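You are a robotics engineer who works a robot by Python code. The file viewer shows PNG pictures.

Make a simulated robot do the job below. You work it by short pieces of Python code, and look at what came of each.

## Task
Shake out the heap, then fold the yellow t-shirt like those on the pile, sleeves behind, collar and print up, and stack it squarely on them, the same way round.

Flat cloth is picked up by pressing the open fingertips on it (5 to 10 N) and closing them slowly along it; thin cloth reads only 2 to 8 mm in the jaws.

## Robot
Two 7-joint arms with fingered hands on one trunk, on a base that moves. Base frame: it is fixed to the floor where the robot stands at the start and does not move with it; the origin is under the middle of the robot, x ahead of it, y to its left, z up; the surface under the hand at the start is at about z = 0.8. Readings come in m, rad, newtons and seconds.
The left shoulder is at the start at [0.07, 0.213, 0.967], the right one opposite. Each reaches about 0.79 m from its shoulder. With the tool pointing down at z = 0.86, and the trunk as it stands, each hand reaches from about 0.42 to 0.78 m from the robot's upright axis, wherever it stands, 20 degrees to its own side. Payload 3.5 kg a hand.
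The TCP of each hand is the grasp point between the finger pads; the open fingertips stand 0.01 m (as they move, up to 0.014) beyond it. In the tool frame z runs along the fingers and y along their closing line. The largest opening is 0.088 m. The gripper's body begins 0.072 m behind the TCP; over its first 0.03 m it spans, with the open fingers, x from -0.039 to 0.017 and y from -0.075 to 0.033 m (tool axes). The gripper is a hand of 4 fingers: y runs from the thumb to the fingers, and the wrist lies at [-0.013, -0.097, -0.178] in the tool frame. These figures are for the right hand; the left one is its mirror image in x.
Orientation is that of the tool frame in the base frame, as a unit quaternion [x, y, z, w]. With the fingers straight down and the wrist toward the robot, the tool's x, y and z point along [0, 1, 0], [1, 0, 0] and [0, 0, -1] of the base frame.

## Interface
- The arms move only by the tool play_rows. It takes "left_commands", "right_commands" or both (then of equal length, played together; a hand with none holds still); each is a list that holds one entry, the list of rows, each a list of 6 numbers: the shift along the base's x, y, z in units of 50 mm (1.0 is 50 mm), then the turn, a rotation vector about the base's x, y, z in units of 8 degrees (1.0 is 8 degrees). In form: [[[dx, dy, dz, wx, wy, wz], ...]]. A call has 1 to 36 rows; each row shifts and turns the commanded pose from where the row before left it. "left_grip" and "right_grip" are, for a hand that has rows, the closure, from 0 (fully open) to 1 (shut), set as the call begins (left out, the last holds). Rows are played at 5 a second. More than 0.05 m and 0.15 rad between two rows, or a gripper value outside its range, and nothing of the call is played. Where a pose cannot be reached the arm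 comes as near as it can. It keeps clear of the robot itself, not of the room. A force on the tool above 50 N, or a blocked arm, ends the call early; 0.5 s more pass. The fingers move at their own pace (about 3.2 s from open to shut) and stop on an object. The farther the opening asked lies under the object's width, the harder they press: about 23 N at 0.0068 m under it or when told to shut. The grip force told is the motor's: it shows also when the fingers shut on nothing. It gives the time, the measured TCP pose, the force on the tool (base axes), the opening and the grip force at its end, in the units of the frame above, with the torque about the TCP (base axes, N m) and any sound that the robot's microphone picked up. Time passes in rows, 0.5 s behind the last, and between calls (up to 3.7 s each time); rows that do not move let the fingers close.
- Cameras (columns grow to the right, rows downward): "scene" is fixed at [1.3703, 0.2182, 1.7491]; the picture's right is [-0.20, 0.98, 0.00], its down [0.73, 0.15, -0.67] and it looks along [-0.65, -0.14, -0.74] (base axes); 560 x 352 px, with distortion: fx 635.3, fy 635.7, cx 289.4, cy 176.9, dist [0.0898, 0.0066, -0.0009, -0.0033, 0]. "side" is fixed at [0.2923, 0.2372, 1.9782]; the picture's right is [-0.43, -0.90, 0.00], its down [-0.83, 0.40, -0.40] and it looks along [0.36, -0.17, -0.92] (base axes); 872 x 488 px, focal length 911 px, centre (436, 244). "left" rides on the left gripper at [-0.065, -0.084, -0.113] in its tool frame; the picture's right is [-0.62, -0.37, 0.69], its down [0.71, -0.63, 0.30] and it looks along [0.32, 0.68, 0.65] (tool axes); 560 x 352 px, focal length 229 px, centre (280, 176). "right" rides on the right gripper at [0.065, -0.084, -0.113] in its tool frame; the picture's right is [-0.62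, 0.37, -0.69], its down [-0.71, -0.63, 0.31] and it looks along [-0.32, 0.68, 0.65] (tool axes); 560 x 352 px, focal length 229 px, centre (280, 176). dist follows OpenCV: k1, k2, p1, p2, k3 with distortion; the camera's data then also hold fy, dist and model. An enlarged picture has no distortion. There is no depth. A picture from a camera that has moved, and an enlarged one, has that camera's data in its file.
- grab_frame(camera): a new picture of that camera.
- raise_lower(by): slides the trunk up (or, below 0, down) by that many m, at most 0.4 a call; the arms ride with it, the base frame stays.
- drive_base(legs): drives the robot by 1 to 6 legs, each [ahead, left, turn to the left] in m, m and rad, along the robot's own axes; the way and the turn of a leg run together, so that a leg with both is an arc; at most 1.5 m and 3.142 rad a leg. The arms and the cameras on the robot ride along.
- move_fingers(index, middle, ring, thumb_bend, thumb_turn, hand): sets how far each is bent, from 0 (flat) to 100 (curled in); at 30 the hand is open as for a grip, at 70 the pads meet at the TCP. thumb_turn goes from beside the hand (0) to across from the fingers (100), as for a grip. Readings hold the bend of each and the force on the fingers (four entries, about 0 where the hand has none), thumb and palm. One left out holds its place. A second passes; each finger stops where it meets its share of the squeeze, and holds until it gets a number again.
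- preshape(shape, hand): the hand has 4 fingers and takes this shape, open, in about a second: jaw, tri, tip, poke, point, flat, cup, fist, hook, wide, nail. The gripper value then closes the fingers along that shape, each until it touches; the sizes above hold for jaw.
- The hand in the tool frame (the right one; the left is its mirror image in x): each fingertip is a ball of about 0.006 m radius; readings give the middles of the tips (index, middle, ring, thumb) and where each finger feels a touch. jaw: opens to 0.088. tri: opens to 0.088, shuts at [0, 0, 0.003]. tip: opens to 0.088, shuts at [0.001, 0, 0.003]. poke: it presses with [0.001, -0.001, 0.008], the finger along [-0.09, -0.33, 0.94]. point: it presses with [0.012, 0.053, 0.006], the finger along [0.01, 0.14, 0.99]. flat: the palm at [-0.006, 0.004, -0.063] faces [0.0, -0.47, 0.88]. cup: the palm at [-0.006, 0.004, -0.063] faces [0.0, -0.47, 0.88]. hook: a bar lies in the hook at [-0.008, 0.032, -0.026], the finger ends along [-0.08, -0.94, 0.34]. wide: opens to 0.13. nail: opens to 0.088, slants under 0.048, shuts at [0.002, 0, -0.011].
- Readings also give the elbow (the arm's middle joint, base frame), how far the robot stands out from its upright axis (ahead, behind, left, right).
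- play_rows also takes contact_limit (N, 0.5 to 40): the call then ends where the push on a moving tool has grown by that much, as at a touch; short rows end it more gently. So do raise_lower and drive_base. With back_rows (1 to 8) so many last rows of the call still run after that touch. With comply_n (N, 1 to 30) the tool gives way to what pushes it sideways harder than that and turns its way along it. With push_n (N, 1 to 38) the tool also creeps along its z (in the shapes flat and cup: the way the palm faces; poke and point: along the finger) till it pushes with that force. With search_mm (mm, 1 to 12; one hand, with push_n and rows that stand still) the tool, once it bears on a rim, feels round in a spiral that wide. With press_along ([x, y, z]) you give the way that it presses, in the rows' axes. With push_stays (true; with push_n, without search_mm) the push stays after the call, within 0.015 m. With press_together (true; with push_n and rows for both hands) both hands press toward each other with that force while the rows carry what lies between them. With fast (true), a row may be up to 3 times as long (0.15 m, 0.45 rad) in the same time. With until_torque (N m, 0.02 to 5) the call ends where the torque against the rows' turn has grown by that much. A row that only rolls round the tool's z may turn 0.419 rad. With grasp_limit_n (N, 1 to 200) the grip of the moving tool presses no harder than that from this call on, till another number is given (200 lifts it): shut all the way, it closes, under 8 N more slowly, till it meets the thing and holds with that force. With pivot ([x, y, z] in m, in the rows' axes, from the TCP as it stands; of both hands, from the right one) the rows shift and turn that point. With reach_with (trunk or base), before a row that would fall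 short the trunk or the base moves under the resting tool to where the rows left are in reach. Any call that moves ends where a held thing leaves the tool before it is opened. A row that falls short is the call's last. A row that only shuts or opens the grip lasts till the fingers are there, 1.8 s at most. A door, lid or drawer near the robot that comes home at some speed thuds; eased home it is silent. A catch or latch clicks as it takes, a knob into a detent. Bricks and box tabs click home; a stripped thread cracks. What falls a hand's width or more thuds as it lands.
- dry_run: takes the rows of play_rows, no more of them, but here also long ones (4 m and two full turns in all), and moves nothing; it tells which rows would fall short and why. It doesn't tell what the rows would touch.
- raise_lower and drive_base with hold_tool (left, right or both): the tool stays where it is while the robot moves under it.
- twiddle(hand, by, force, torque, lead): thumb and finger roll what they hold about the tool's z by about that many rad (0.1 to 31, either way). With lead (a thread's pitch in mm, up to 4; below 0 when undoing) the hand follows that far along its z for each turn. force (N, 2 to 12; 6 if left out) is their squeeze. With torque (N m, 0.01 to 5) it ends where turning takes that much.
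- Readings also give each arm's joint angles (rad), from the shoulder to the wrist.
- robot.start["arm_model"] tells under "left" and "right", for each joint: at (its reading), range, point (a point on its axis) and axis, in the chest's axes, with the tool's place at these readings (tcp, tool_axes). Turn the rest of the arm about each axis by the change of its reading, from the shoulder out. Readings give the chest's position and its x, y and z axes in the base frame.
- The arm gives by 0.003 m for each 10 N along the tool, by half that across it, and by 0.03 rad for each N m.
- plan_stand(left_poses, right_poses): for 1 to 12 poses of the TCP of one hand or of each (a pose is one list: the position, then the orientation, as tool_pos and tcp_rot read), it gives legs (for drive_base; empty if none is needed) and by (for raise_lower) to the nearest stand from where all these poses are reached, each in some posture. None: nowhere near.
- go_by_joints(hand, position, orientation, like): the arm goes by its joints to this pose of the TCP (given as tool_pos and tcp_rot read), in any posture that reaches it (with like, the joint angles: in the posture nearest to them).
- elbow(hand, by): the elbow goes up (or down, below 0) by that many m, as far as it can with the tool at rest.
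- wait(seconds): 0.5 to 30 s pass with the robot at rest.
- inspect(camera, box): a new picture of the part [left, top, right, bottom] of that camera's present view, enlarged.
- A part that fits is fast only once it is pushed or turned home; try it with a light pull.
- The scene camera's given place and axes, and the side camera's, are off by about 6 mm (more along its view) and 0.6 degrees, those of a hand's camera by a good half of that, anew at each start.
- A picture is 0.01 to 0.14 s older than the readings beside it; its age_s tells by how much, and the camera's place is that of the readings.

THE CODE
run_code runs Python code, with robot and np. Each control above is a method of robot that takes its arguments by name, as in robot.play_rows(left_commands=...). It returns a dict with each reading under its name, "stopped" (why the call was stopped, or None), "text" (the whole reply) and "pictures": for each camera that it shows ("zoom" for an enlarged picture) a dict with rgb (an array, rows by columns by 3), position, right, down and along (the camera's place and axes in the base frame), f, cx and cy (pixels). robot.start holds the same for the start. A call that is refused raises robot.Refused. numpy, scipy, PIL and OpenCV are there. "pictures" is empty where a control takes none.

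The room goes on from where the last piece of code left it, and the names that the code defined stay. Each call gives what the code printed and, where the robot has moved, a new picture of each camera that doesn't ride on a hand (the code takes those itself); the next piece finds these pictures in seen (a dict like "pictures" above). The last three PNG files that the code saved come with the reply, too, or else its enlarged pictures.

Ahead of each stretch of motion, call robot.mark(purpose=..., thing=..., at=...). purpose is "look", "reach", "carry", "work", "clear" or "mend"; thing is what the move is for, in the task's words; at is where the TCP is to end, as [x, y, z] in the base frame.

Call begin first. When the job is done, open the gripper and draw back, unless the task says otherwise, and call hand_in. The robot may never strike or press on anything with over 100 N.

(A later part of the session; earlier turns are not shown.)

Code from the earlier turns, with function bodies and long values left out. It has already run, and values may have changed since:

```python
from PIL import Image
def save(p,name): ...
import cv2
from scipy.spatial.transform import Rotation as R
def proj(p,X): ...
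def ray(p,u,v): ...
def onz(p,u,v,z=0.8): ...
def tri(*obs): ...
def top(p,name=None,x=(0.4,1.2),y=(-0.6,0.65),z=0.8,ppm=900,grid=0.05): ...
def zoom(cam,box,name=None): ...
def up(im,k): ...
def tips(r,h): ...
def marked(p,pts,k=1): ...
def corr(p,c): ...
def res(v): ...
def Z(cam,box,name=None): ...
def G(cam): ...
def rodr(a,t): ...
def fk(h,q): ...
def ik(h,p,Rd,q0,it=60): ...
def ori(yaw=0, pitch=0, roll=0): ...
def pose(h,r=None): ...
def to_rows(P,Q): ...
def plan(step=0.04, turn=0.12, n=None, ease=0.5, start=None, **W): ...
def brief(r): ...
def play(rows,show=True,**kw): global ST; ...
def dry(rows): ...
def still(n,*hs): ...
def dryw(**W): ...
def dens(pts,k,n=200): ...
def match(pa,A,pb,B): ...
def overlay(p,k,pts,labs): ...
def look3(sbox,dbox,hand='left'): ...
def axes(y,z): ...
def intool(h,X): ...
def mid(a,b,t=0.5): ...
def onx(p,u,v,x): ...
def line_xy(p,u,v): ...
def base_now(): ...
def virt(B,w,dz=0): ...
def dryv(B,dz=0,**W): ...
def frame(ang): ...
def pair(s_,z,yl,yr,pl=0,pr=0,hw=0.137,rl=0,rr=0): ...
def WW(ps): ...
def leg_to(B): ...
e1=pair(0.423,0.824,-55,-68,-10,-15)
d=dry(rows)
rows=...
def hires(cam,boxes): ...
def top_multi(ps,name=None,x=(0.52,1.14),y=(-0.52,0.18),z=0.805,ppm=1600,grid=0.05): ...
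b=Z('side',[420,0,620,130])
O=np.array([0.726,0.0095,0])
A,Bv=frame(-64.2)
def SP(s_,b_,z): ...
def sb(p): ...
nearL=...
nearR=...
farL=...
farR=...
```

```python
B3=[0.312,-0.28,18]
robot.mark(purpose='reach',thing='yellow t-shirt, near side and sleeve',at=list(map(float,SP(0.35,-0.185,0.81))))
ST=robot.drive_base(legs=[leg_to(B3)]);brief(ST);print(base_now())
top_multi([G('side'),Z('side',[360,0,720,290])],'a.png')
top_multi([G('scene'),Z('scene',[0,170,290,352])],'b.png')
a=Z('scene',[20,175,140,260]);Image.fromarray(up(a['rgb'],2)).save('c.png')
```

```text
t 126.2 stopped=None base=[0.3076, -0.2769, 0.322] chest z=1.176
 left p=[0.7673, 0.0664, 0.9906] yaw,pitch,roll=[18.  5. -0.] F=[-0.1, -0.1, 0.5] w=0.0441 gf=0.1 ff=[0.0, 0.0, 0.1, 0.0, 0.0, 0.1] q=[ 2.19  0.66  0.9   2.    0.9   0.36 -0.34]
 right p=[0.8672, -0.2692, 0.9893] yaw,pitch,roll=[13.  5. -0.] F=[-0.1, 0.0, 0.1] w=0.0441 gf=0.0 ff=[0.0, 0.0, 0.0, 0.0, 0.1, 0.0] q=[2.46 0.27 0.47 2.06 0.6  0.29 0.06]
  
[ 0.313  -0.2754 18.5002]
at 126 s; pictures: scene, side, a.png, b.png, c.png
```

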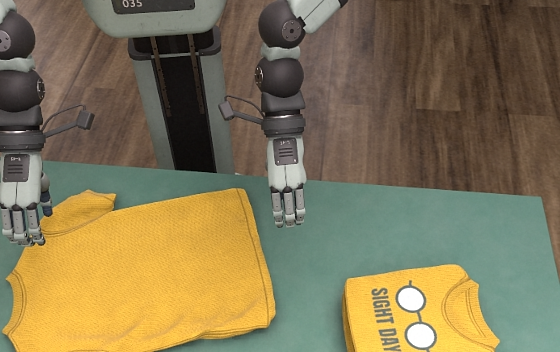

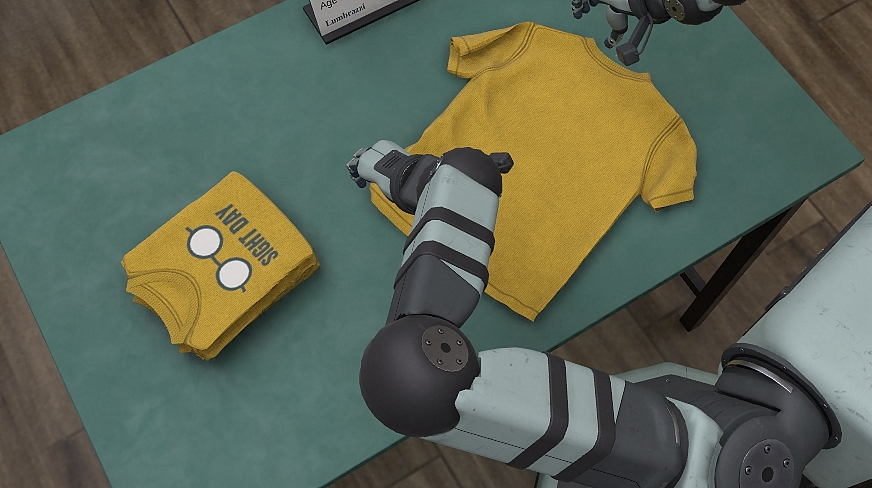

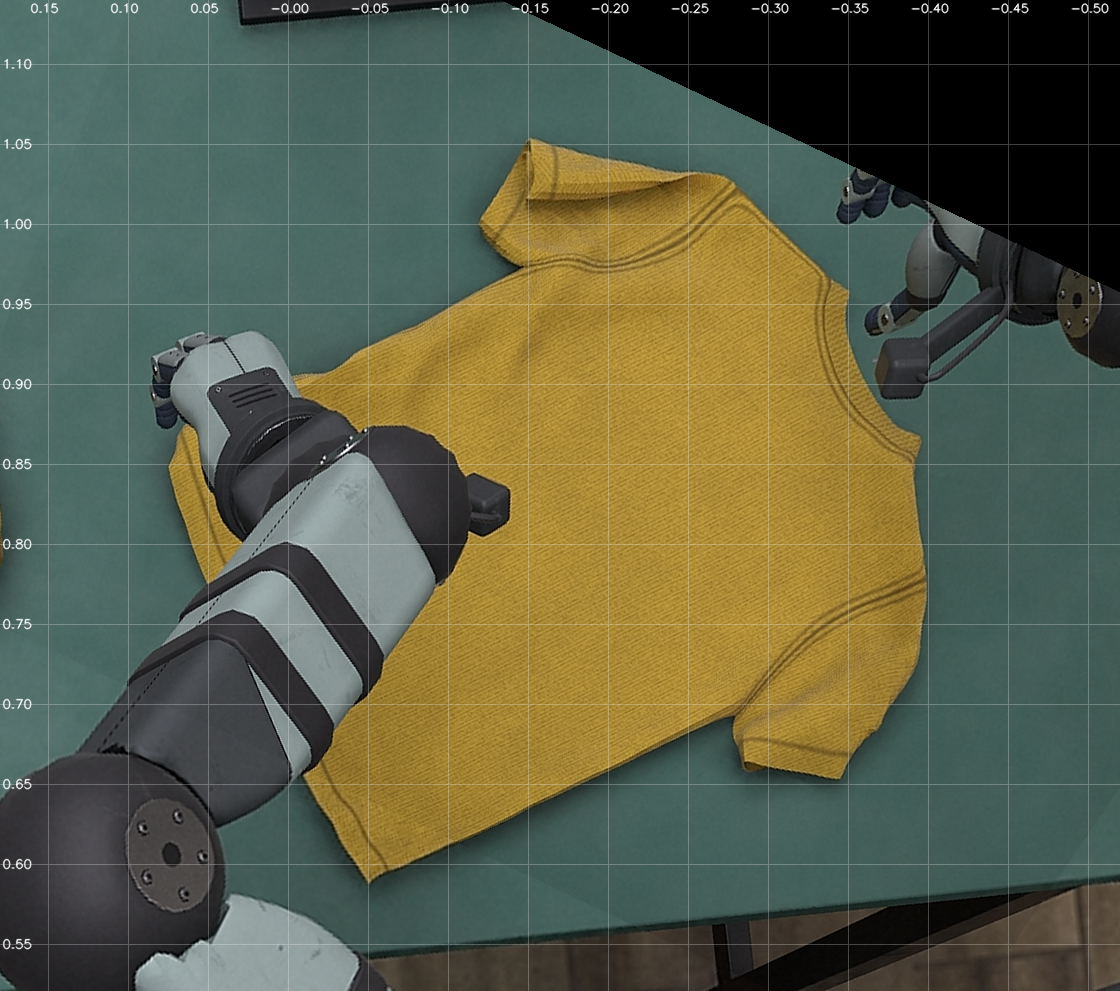

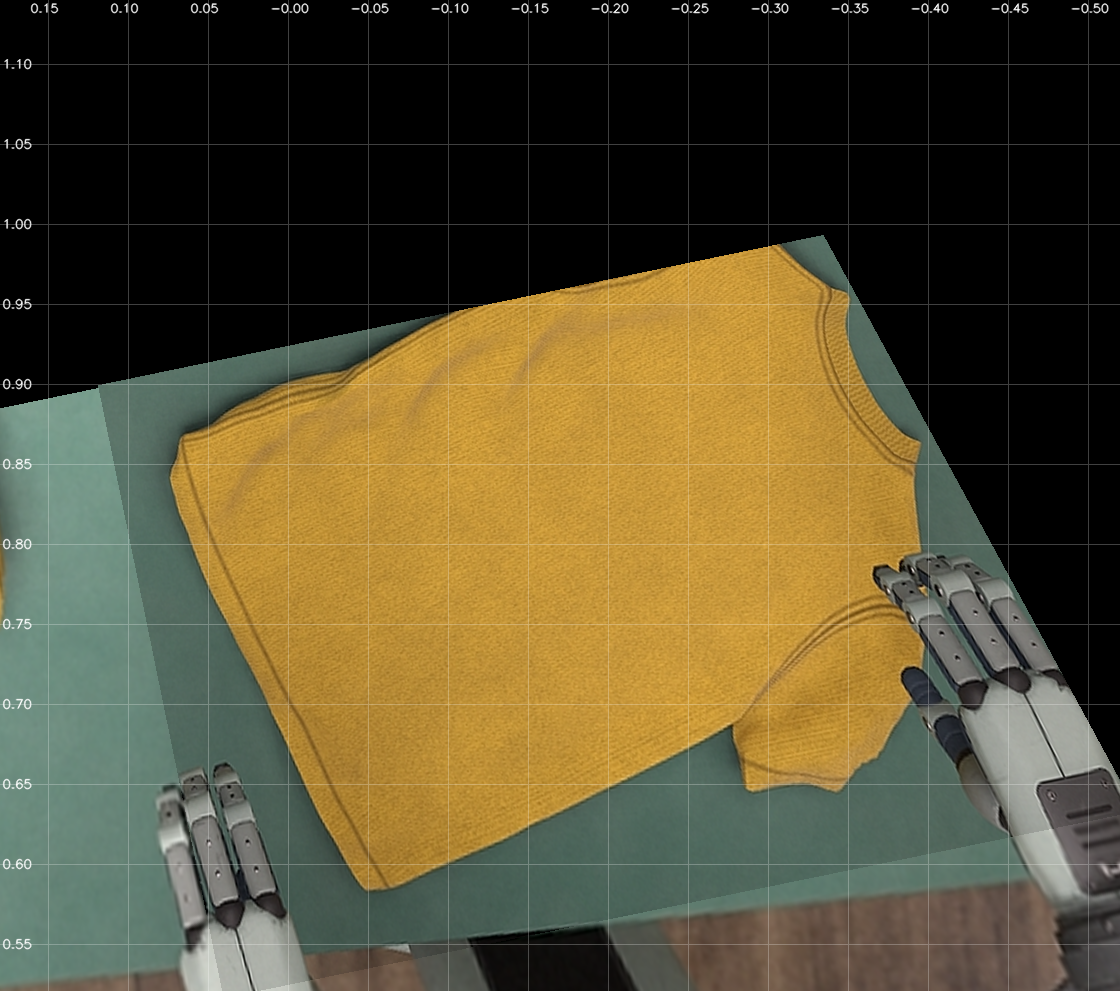

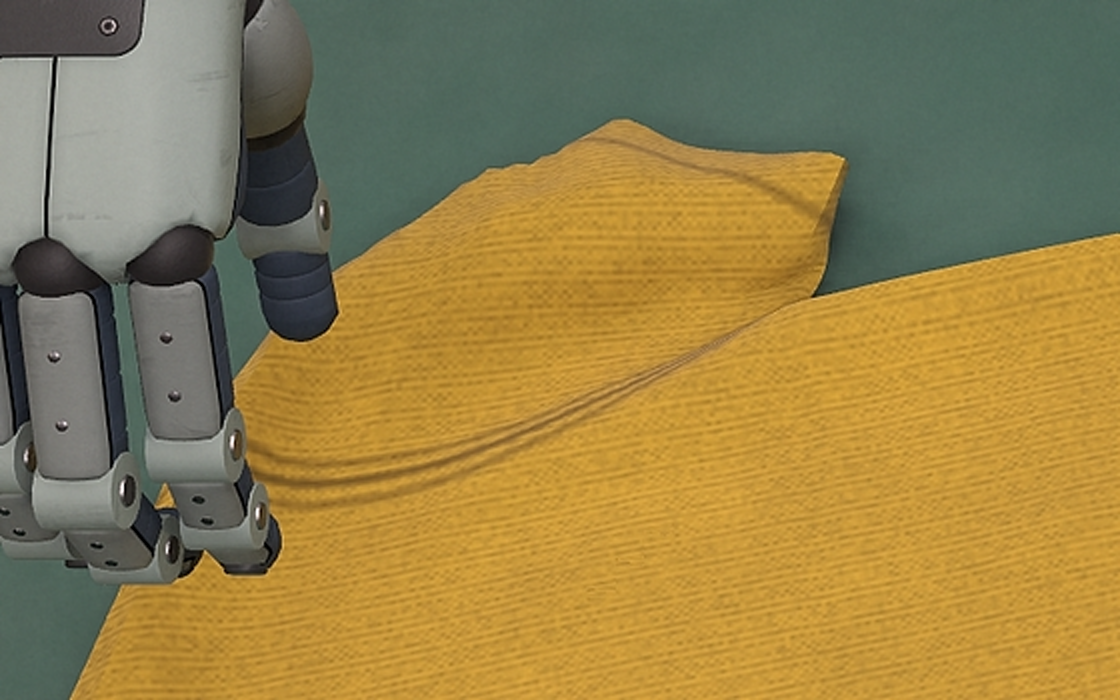

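```python
gL=SP(0.032,-0.140,0);gR=np.array([0.716,-0.380,0]);print(gL,sb(gR))
up_=lambda p,z:np.array([p[0],p[1],z])
rows=plan(step=0.03,turn=0.1,left=[(up_(gL,0.87),ori(25)),(up_(gL,0.835),ori(25))],right=[(up_(gR,0.88),ori(62)),(up_(gR,0.842),ori(62))])
d=dry(rows)
def handviews(name='c.png',box=None):
    ims=[]
    for h in('left','right'):
        p=G(h) if box is None else zoom(h,box)
        ims.append(up(p['rgb'],2))
    Image.fromarray(np.vstack(ims)).save(name)
if 'every row' in d['text']:
    play(rows,left_grip=0.68,right_grip=0.58)
    T=np.vstack([tips(ST,'left'),tips(ST,'right')]);T0=T.copy();T0[:,2]=0.807
    a=Z('scene',[10,140,290,260]);Image.fromarray(marked(a,T0,2)).save('a.png')
    ims=[marked(G(h),T0,2) for h in('left','right')];Image.fromarray(np.vstack(ims)).save('c.png')
```

```text
[ 0.6139 -0.0802  0.    ] [ 0.346 -0.179]
DRY 12 every row is in reach
left fingertips at the last pose, as now bent (base frame): [[0.641, -0.073, 0.832], [0.635, -0.06, 0.832], [0.63, -0.047, 0.835], [0.587, -0.092, 0.833]]
right fingertips at the last pose, as now bent (base frame): [[0.724, -0.352, 0.839], [0.736, -0.359, 0.839], [0.749, -0.365, 0.842], [0.702, -0.405, 0.839]]
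t 129.8 stopped=None base=[0.3076, -0.2769, 0.322] chest z=1.176
 left p=[0.6141, -0.0791, 0.8345] yaw,pitch,roll=[25. -0.  0.] F=[0.0, -0.2, 0.6] w=0.0274 gf=0.0 ff=[0.0, 0.0, 0.0, 0.1, 0.0, 0.0] q=[ 1.91 -0.22  0.7   2.36  1.23  0.72  1.11]
 right p=[0.715, -0.3793, 0.8427] yaw,pitch,roll=[62. -0.  0.] F=[0.1, 0.1, 0.1] w=0.0369 gf=0.0 ff=[0.1, 0.0, 0.1, 0.0, 0.0, 0.1] q=[ 2.25  1.13  0.13  2.34  0.09  0.31 -1.66]
  left joints allow a turn about the tool's z of: [0.175, -3.316] | right joints allow a turn about the tool's z of: [0.524, -2.443]
at 130 s; pictures: scene, side, a.png, c.png
```

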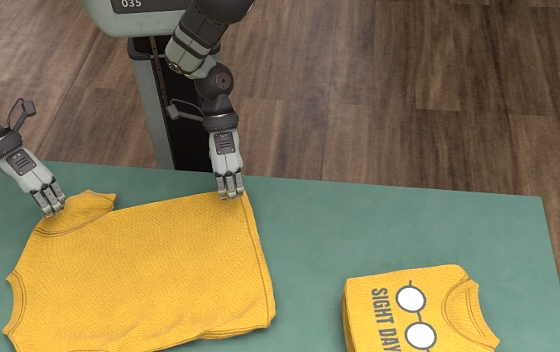

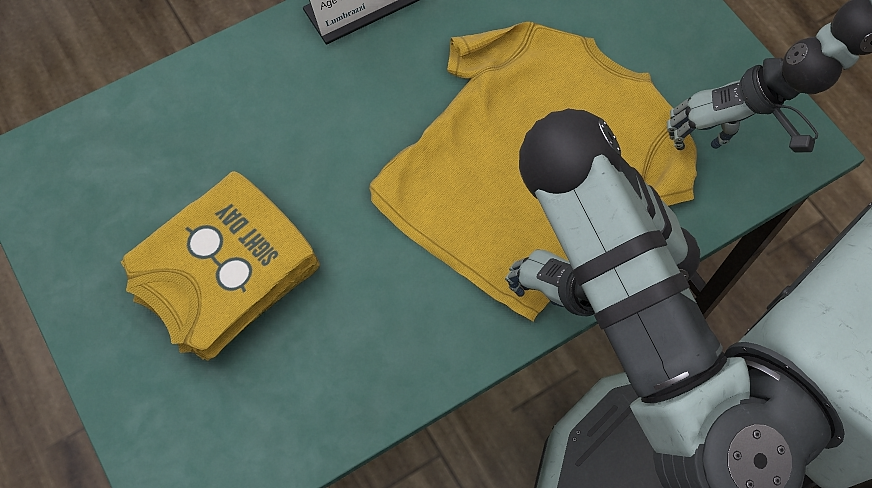

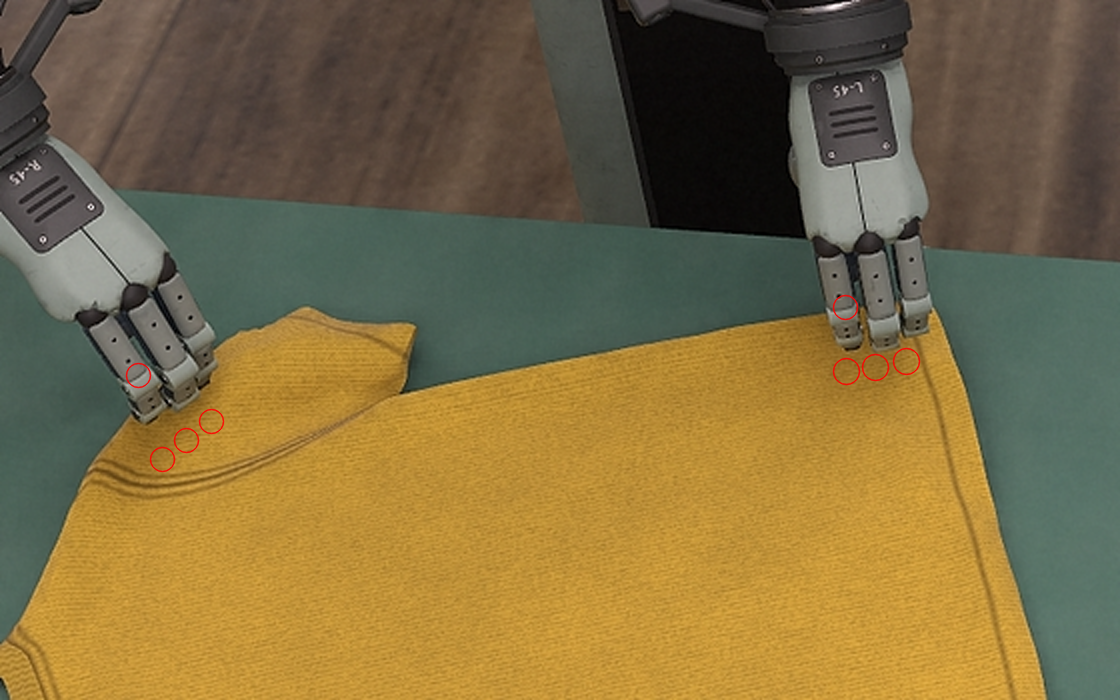

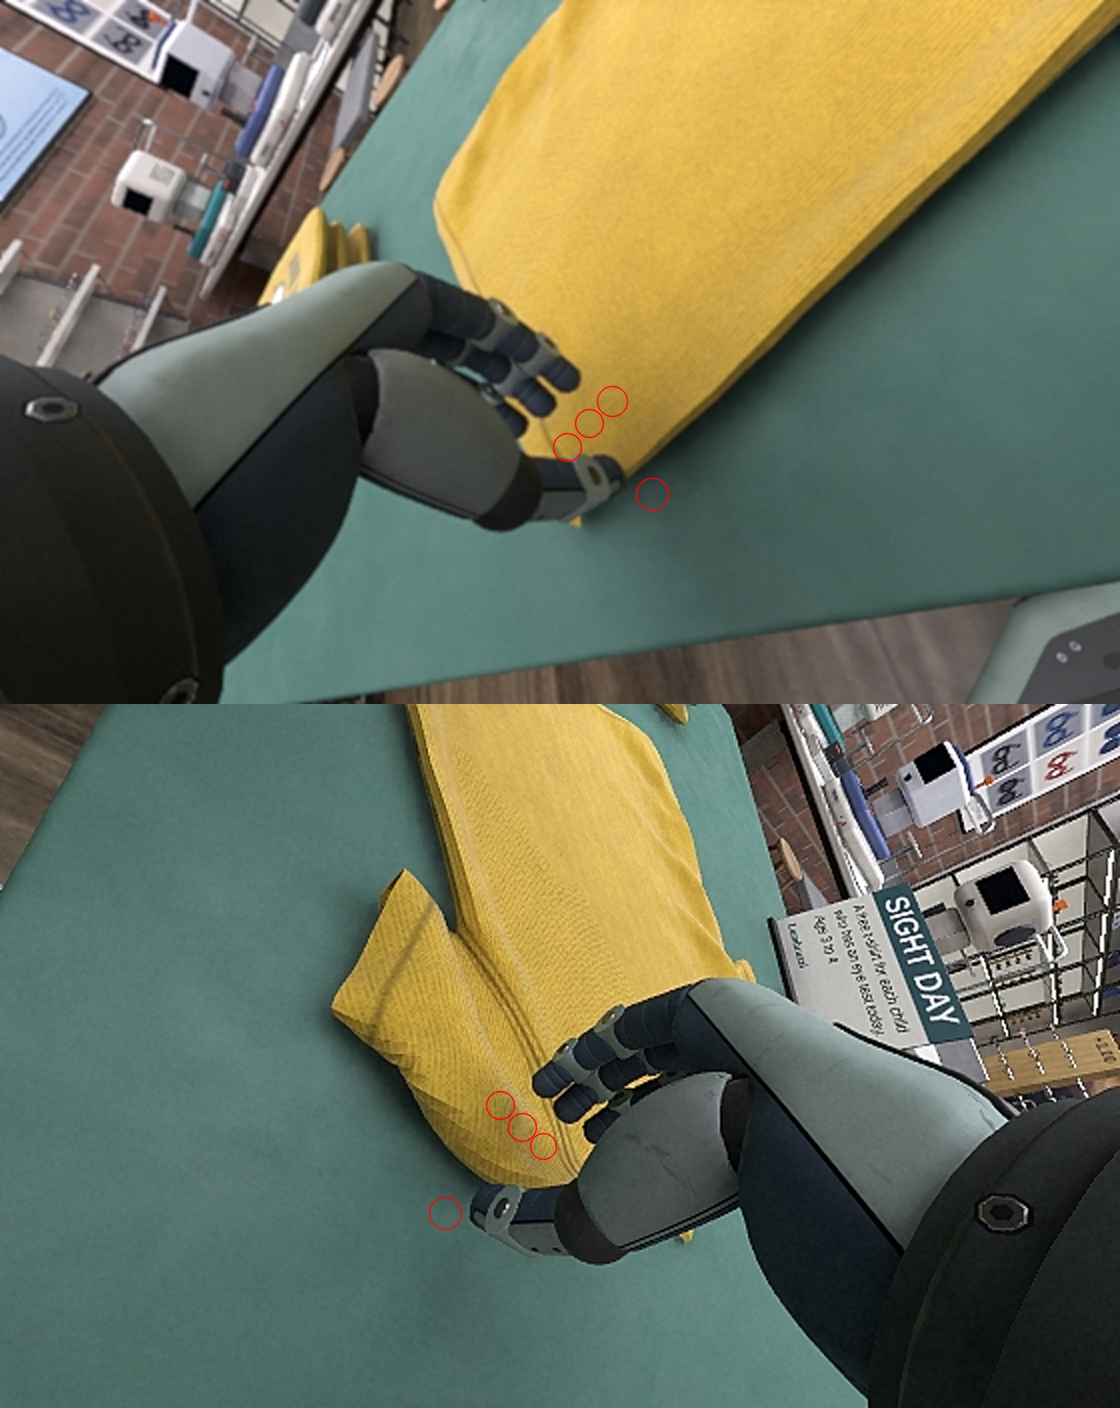

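```python
def pinch(tg,ztouch=0.817,F=6,nclose=7):
    rows=plan(step=0.012,ease=0.3,**{h:[(up_(p,ztouch),q)] for h,(p,q) in tg.items()})
    play(rows,show=False,contact_limit=8)
    if ST['stopped']: print('stop:',ST['stopped'])
    play(still(5,*tg),push_n=F,show=False)
    print('pressed',{h:(ST[h+'_tool_pos'],ST[h+'_force']) for h in tg})
    play(still(nclose,*tg),push_n=F,**{h+'_grip':1.0 for h in tg})
    for h in tg: print(h,ST[h+'_fingertips'])
gL=gL+0.002*Bv;gR=gR+0.003*ori(62).apply([0,1,0])
pinch(dict(left=(gL,ori(25)),right=(gR,ori(62))))
handviews(box=[150,110,400,290])
```

```text
pressed {'left': ([0.6154, -0.0802, 0.8114], [0.4, -0.4, 5.8]), 'right': ([0.7182, -0.3763, 0.812], [0.6, -0.5, 6.1])}
t 135.8 stopped=None base=[0.3077, -0.2769, 0.322] chest z=1.177
 left p=[0.6162, -0.0799, 0.8129] yaw,pitch,roll=[25.  0.  0.] F=[0.4, -0.2, 6.6] w=0.0 gf=23.1 ff=[0.0, 0.2, 0.1, 0.0, 0.0, 0.0] q=[ 1.83 -0.23  0.65  2.29  1.21  0.76  1.08]
 right p=[0.7175, -0.3766, 0.8126] yaw,pitch,roll=[62.  0. -0.] F=[-0.2, 0.2, 5.4] w=0.0 gf=22.9 ff=[0.0, 0.0, 0.1, 0.1, 0.0, 0.0] q=[ 2.04  1.08  0.21  2.27 -0.03  0.34 -1.71]
  left joints allow a turn about the tool's z of: [0.175, -3.316] | right joints allow a turn about the tool's z of: [0.698, -2.618]
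left [[-0.0055, 0.0049, 0.0035], [0.0051, 0.0038, 0.0043], [0.0237, -0.0014, 0.0], [0.0005, -0.0072, 0.0038]]
right [[0.006, 0.003, 0.004], [-0.0106, 0.0031, 0.0033], [-0.0226, -0.0004, 0.0011], [-0.0019, -0.0047, 0.0036]]
at 136 s; pictures: scene, side, c.png
```

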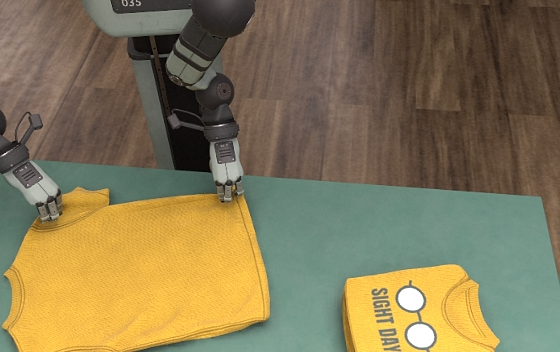

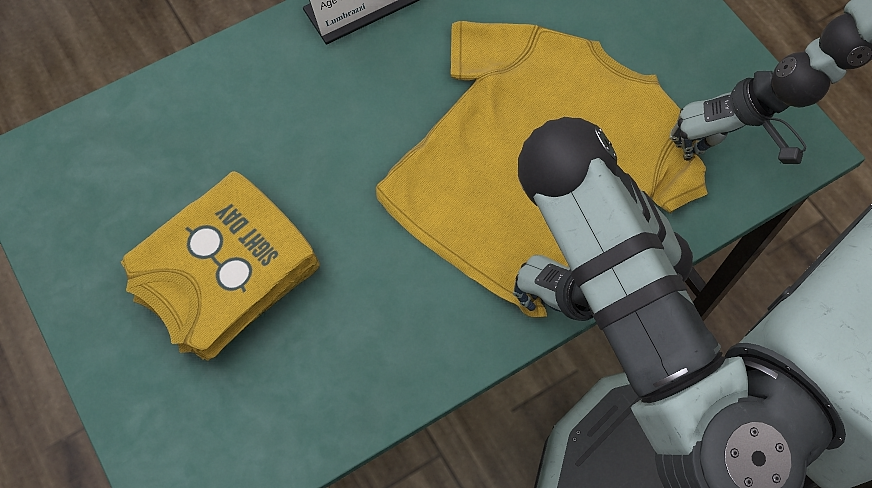

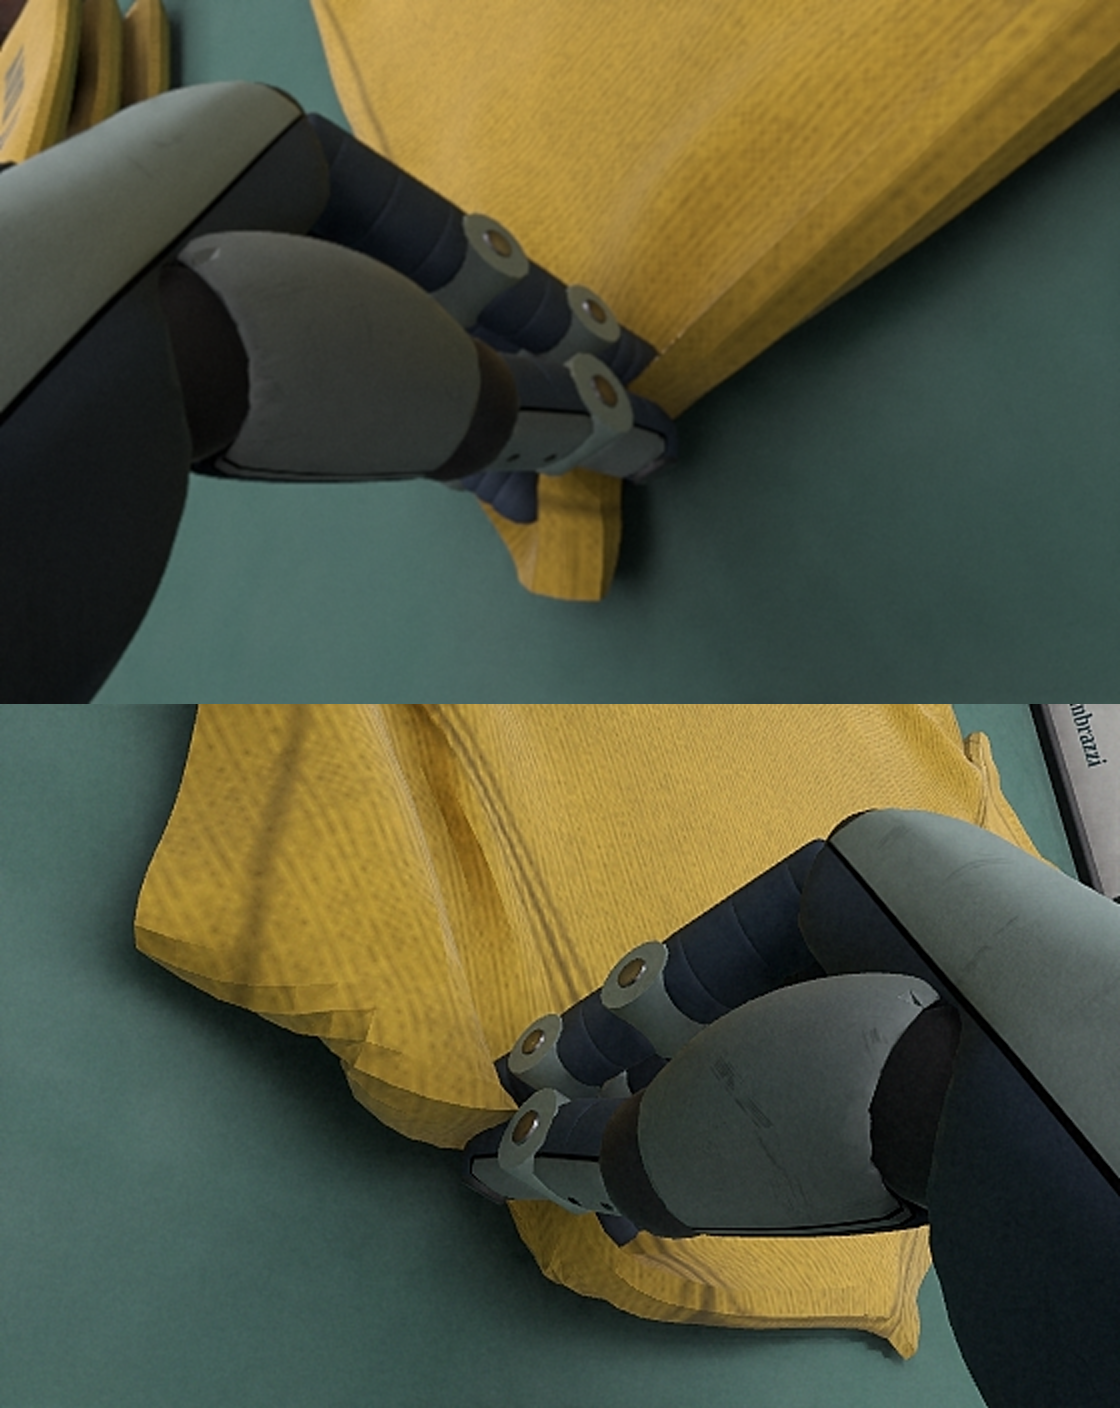

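```python
def shirtview(ps,name=None,s=(-0.06,0.48),b=(-0.27,0.27),z=0.807,ppm=2000,grid=0.02,O_=None,A_=None,B_=None,lines=(-0.088,0.088)):
    O_=O if O_ is None else O_;A_=A if A_ is None else A_;B_=Bv if B_ is None else B_
    W=int((s[1]-s[0])*ppm);H=int((b[1]-b[0])*ppm)
    uu,vv=np.meshgrid(np.arange(W),np.arange(H))
    X=O_+(s[0]+uu/ppm)[...,None]*A_+(b[1]-vv/ppm)[...,None]*B_+np.array([0,0,z])
    im=np.zeros((H,W,3),'uint8')
    for p in ps:
        m=proj(p,X).astype(np.float32);h,w=p['rgb'].shape[:2]
        ok=(m[...,0]>=1)&(m[...,0]<w-2)&(m[...,1]>=1)&(m[...,1]<h-2)&((X-p['position'])@p['along']>0)
        t=cv2.remap(p['rgb'].astype('uint8'),m[...,0],m[...,1],cv2.INTER_CUBIC);im[ok]=t[ok]
    ov=im.copy();gs=np.arange(np.ceil(s[0]/grid-1e-6)*grid,s[1],grid);gb=np.arange(np.ceil(b[0]/grid-1e-6)*grid,b[1],grid)
    for g in gb: v=int(round((b[1]-g)*ppm)); cv2.line(ov,(0,v),(W,v),(255,255,255),1)
    for g in gs: u=int(round((g-s[0])*ppm)); cv2.line(ov,(u,0),(u,H),(255,255,255),1)
    im=cv2.addWeighted(ov,0.2,im,0.8,0)
    for g in lines: v=int(round((b[1]-g)*ppm)); cv2.line(im,(0,v),(W,v),(255,0,0),1)
    for g in gb: v=int(round((b[1]-g)*ppm)); cv2.putText(im,'%d'%round(g*1000),(2,v+4),0,0.4,(255,255,255),1,cv2.LINE_AA)
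    for g in gs: u=int(round((g-s[0])*ppm)); cv2.putText(im,'%d'%round(g*1000),(u-12,12),0,0.4,(255,255,255),1,cv2.LINE_AA)
    if name: Image.fromarray(im).save(name)
    return im
def both(**k):
    shirtview([G('side'),Z('side',[360,0,720,290])],'a.png',**k)
    shirtview([G('scene'),Z('scene',[0,170,290,352])],'b.png',**k)
both();print(sb(pose('left')[0]),sb(pose('right')[0]))
```

```text
[ 0.033 -0.138] [ 0.344 -0.176]
at 136 s; pictures: a.png, b.png
```

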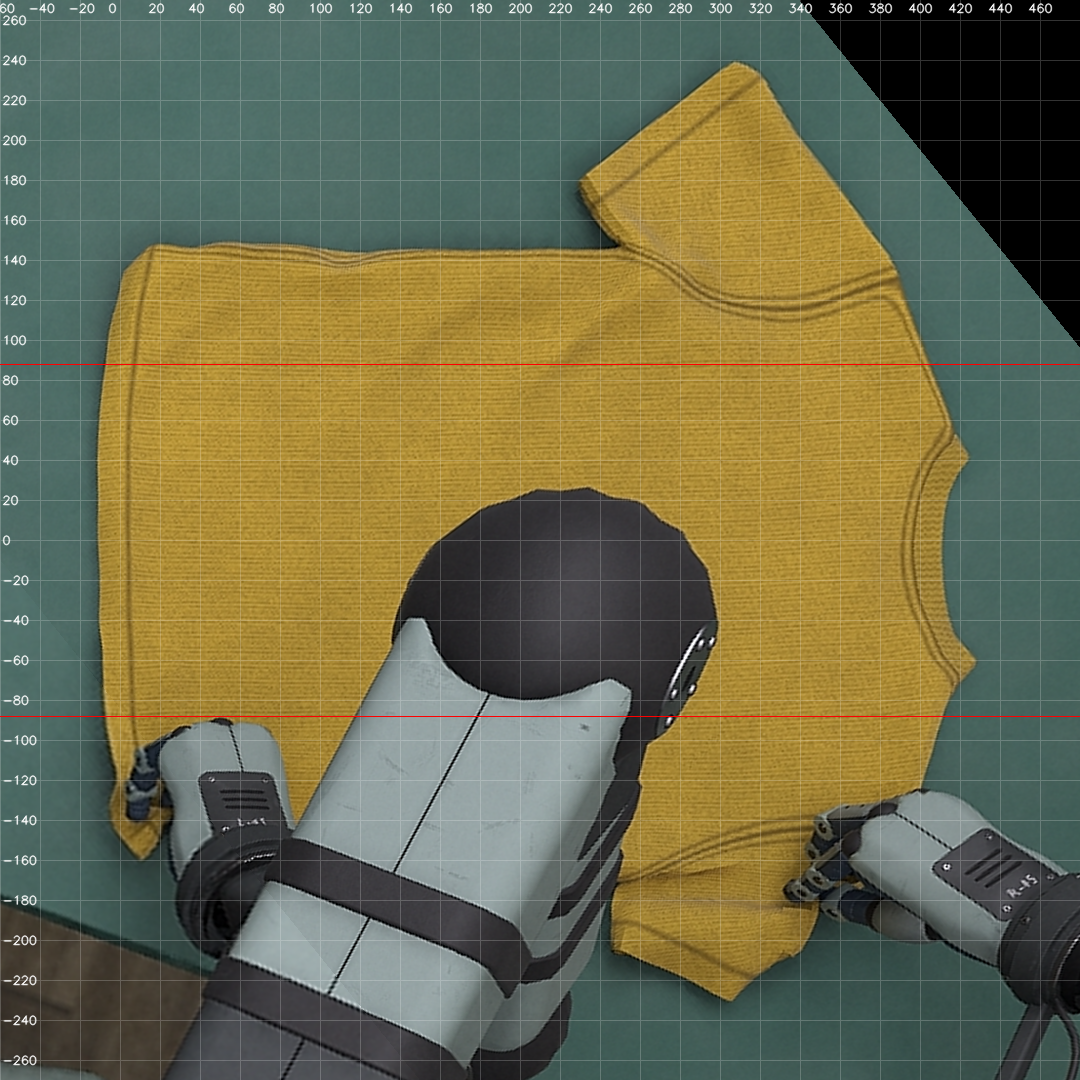

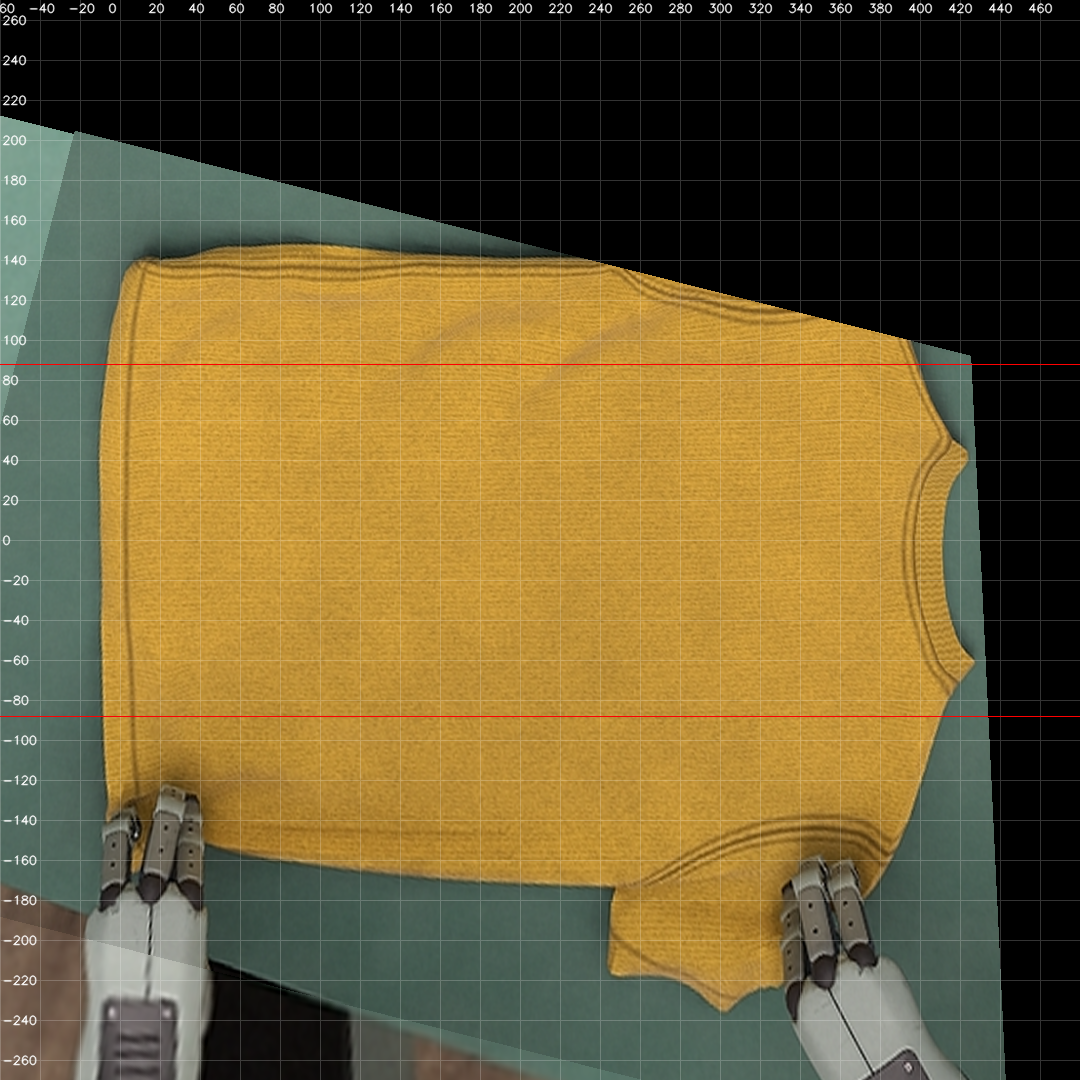

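```python
O=O-0.011*Bv
def fori(yaw,tilt):  # hand at that yaw, tilted about the shirt's long axis (tilt>0: fingers point away, to +b)
    return R.from_rotvec(A*np.radians(tilt))*ori(yaw)
print(fori(25,20).apply([0,0,1]))
L=[(SP(0.033,-0.118,0.838),fori(25,-3)),(SP(0.033,-0.088,0.852),fori(25,-12)),(SP(0.033,-0.062,0.843),fori(25,-22)),(SP(0.033,-0.050,0.828),fori(25,-30))]
Rr=[(SP(0.344,-0.145,0.856),fori(52,-3)),(SP(0.344,-0.09,0.880),fori(32,-12)),(SP(0.344,-0.042,0.862),fori(14,-22)),(SP(0.344,-0.016,0.830),fori(3,-30))]
rows=plan(step=0.014,turn=0.09,left=L,right=Rr);d=dry(rows)
if 'every row' in d['text']:
    robot.mark(purpose='work',thing='fold the near side and sleeve behind',at=list(map(float,Rr[-1][0])))
    play(rows)
    both();handviews()
```

```text
[ 0.3079  0.1489 -0.9397]
DRY 17 every row is in reach
left fingertips at the last pose, as now bent (base frame): [[0.688, -0.051, 0.82], [0.684, -0.042, 0.82], [0.673, -0.027, 0.826], [0.677, -0.051, 0.826]]
right fingertips at the last pose, as now bent (base frame): [[0.852, -0.308, 0.821], [0.854, -0.324, 0.825], [0.852, -0.335, 0.831], [0.845, -0.314, 0.826]]
t 139.7 stopped=None base=[0.3076, -0.2769, 0.322] chest z=1.176
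 left p=[0.684, -0.0469, 0.8258] yaw,pitch,roll=[ 25. -30.  -0.] F=[0.3, -0.8, 0.1] w=0.0 gf=22.3 ff=[0.1, 0.0, 0.0, 0.1, 0.0, 0.0] q=[ 1.92  0.23  0.72  1.81  0.76 -0.04  0.05]
 right p=[0.851, -0.3119, 0.8276] yaw,pitch,roll=[  6. -28. -11.] F=[-0.1, 0.4, 0.3] w=0.0 gf=23.5 ff=[0.1, 0.1, 0.0, 0.0, 0.1, 0.1] q=[ 1.92  0.19  0.51  1.5   0.78 -0.24 -0.1 ]
  left joints allow a turn about the tool's z of: [2.793, -1.222] | right joints allow a turn about the tool's z of: [0.873, -1.92]
at 140 s; pictures: scene, side, a.png, b.png, c.png
```

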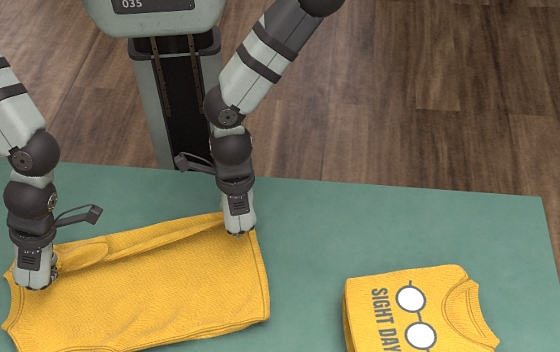

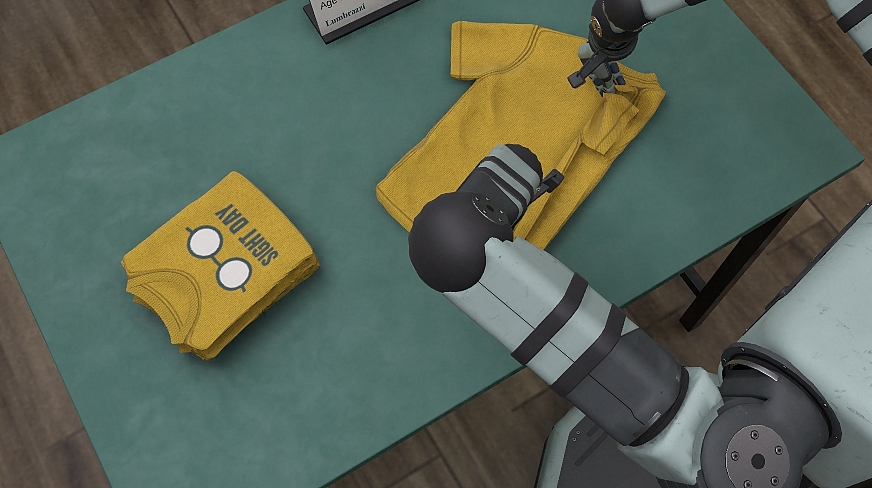

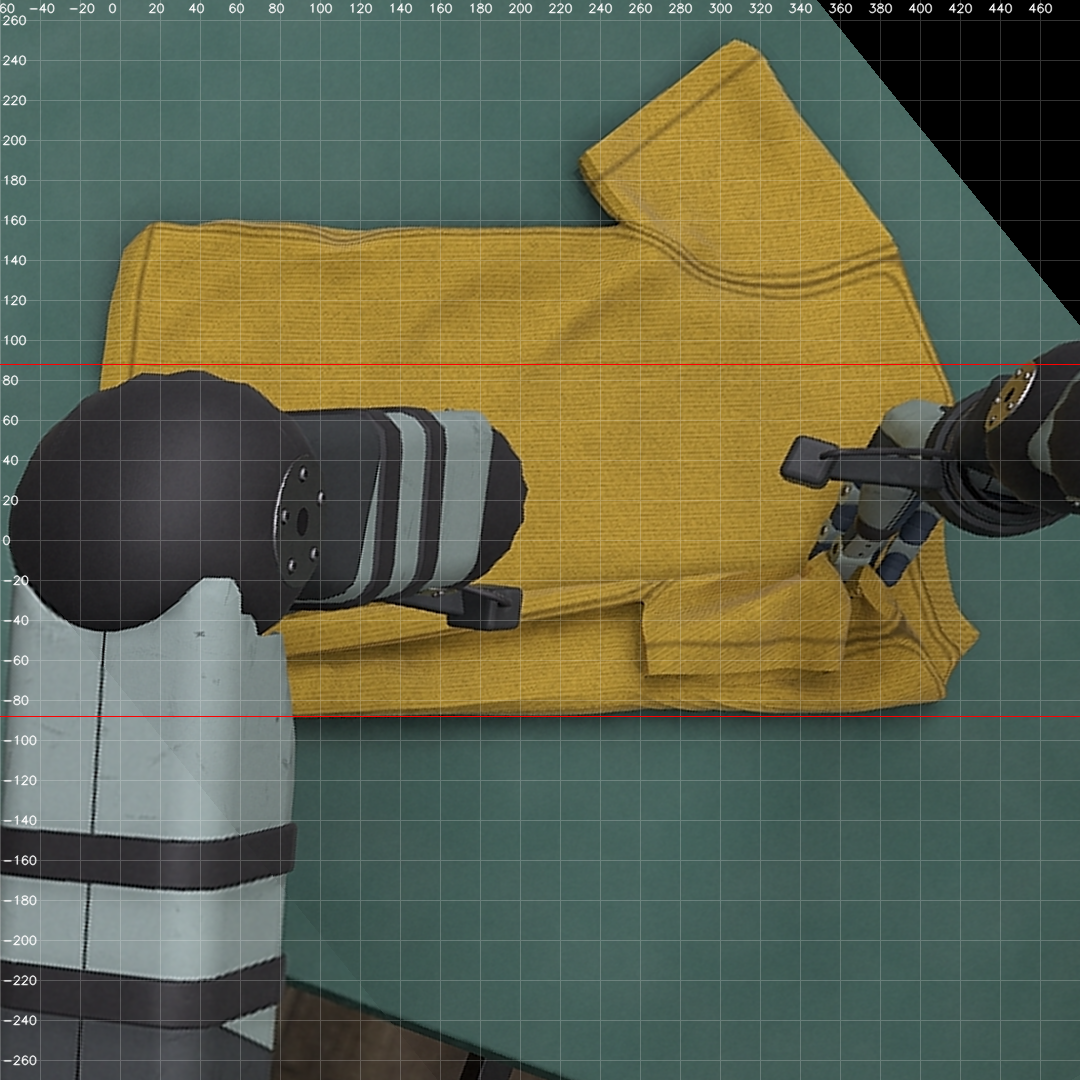

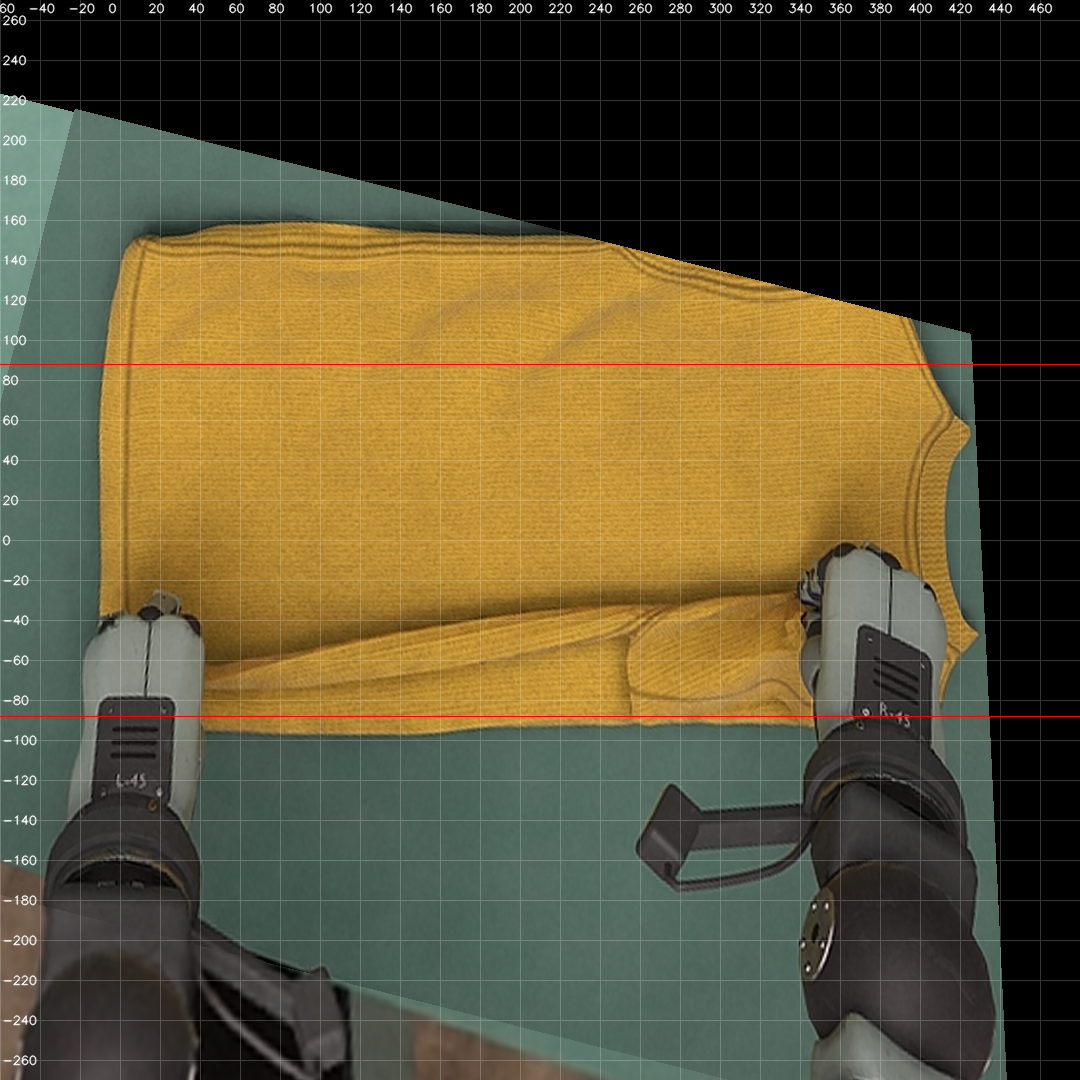

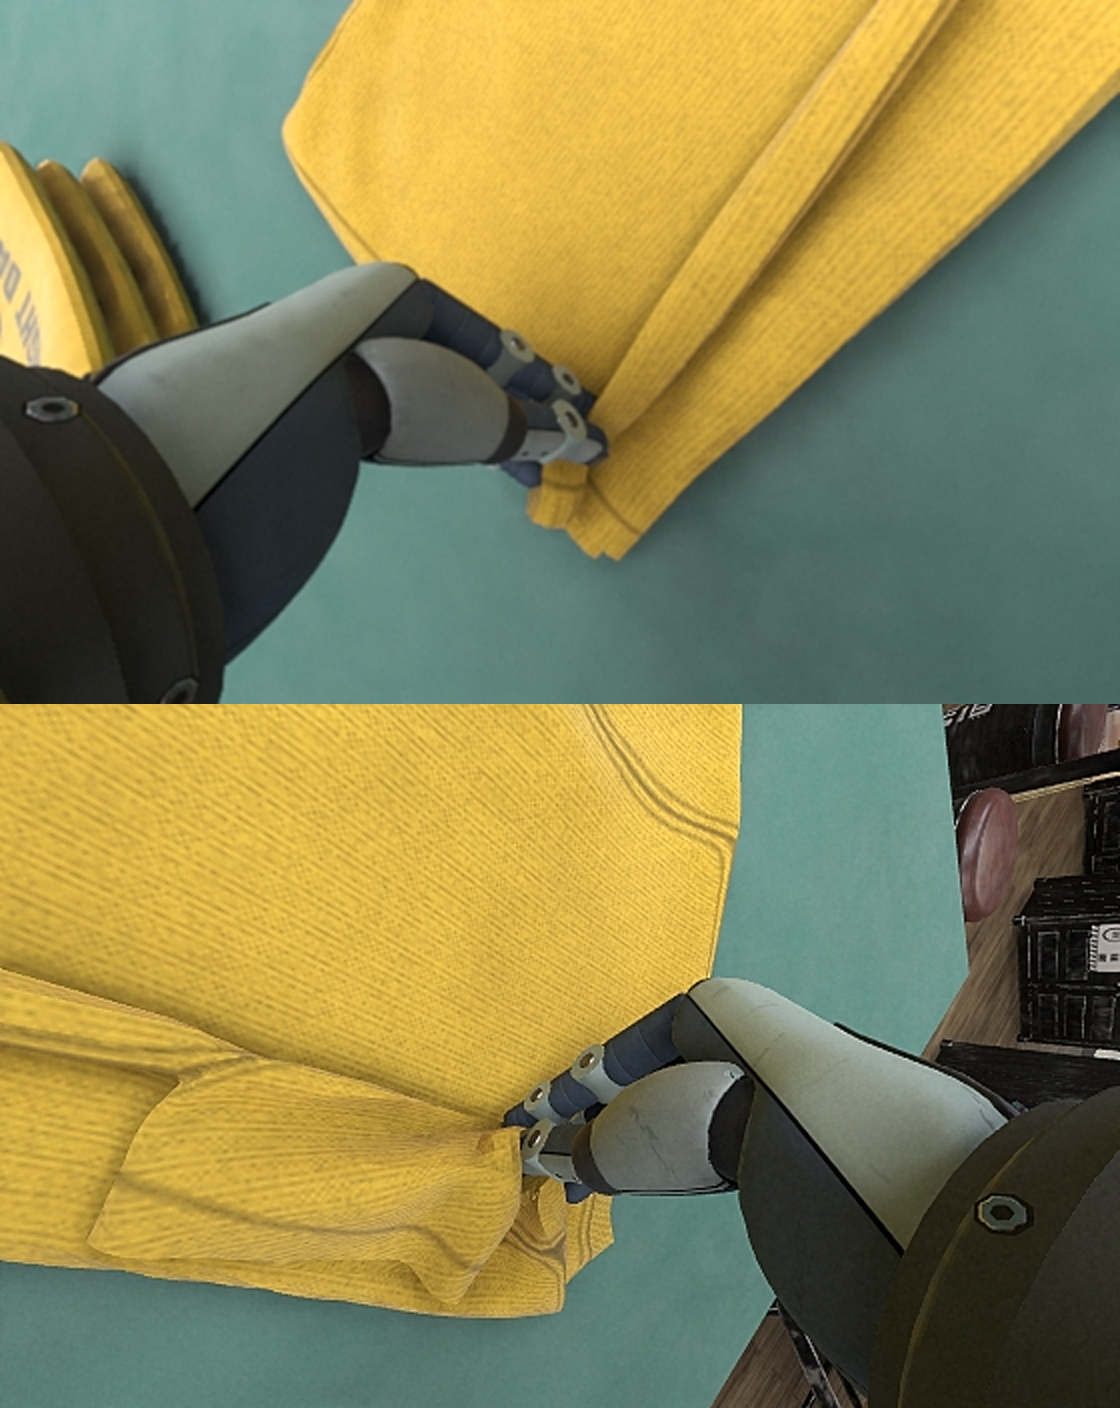

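```python
robot.mark(purpose='reach',thing='yellow t-shirt, far side and sleeve',at=list(map(float,SP(0.32,0.215,0.81))))
L=[(SP(0.033,-0.035,0.86),fori(25,-25)),(SP(0.035,0.10,0.885),fori(25,-3))]
Rr=[(SP(0.344,0.0,0.865),fori(3,-25)),(SP(0.33,0.17,0.90),fori(0,-3))]
rows=plan(step=0.028,turn=0.09,left=L,right=Rr)
for h in rows: rows[h]=[[0.]*6]*4+rows[h]
d=dry(rows)
if 'every row' in d['text']:
    play(rows,left_grip=0.7,right_grip=0.68)
    both();handviews()
```

```text
DRY 13 every row is in reach
left fingertips at the last pose, as now bent (base frame): [[0.828, 0.014, 0.881], [0.824, 0.023, 0.88], [0.81, 0.037, 0.885], [0.815, 0.013, 0.881]]
right fingertips at the last pose, as now bent (base frame): [[1.016, -0.213, 0.895], [1.016, -0.23, 0.896], [1.012, -0.242, 0.899], [1.009, -0.22, 0.897]]
t 144.1 stopped=None base=[0.3076, -0.2769, 0.322] chest z=1.176
 left p=[0.8222, 0.0165, 0.8849] yaw,pitch,roll=[25. -3. -0.] F=[-0.2, 0.0, 0.3] w=0.027 gf=0.0 ff=[0.0, 0.0, 0.0, 0.0, 0.1, 0.1] q=[ 2.    0.18  0.66  1.61  0.7   0.2  -0.04]
 right p=[1.0134, -0.2194, 0.8989] yaw,pitch,roll=[-0. -3. -1.] F=[0.4, 0.0, 0.1] w=0.0293 gf=0.1 ff=[0.1, 0.0, 0.0, 0.0, 0.1, 0.0] q=[ 1.85  0.02  0.49  0.96  0.68 -0.18 -0.08]
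  left joints allow a turn about the tool's z of: [2.094, -1.222] | right joints allow a turn about the tool's z of: [0.349, -1.222]
at 144 s; pictures: scene, side, a.png, b.png, c.png
```

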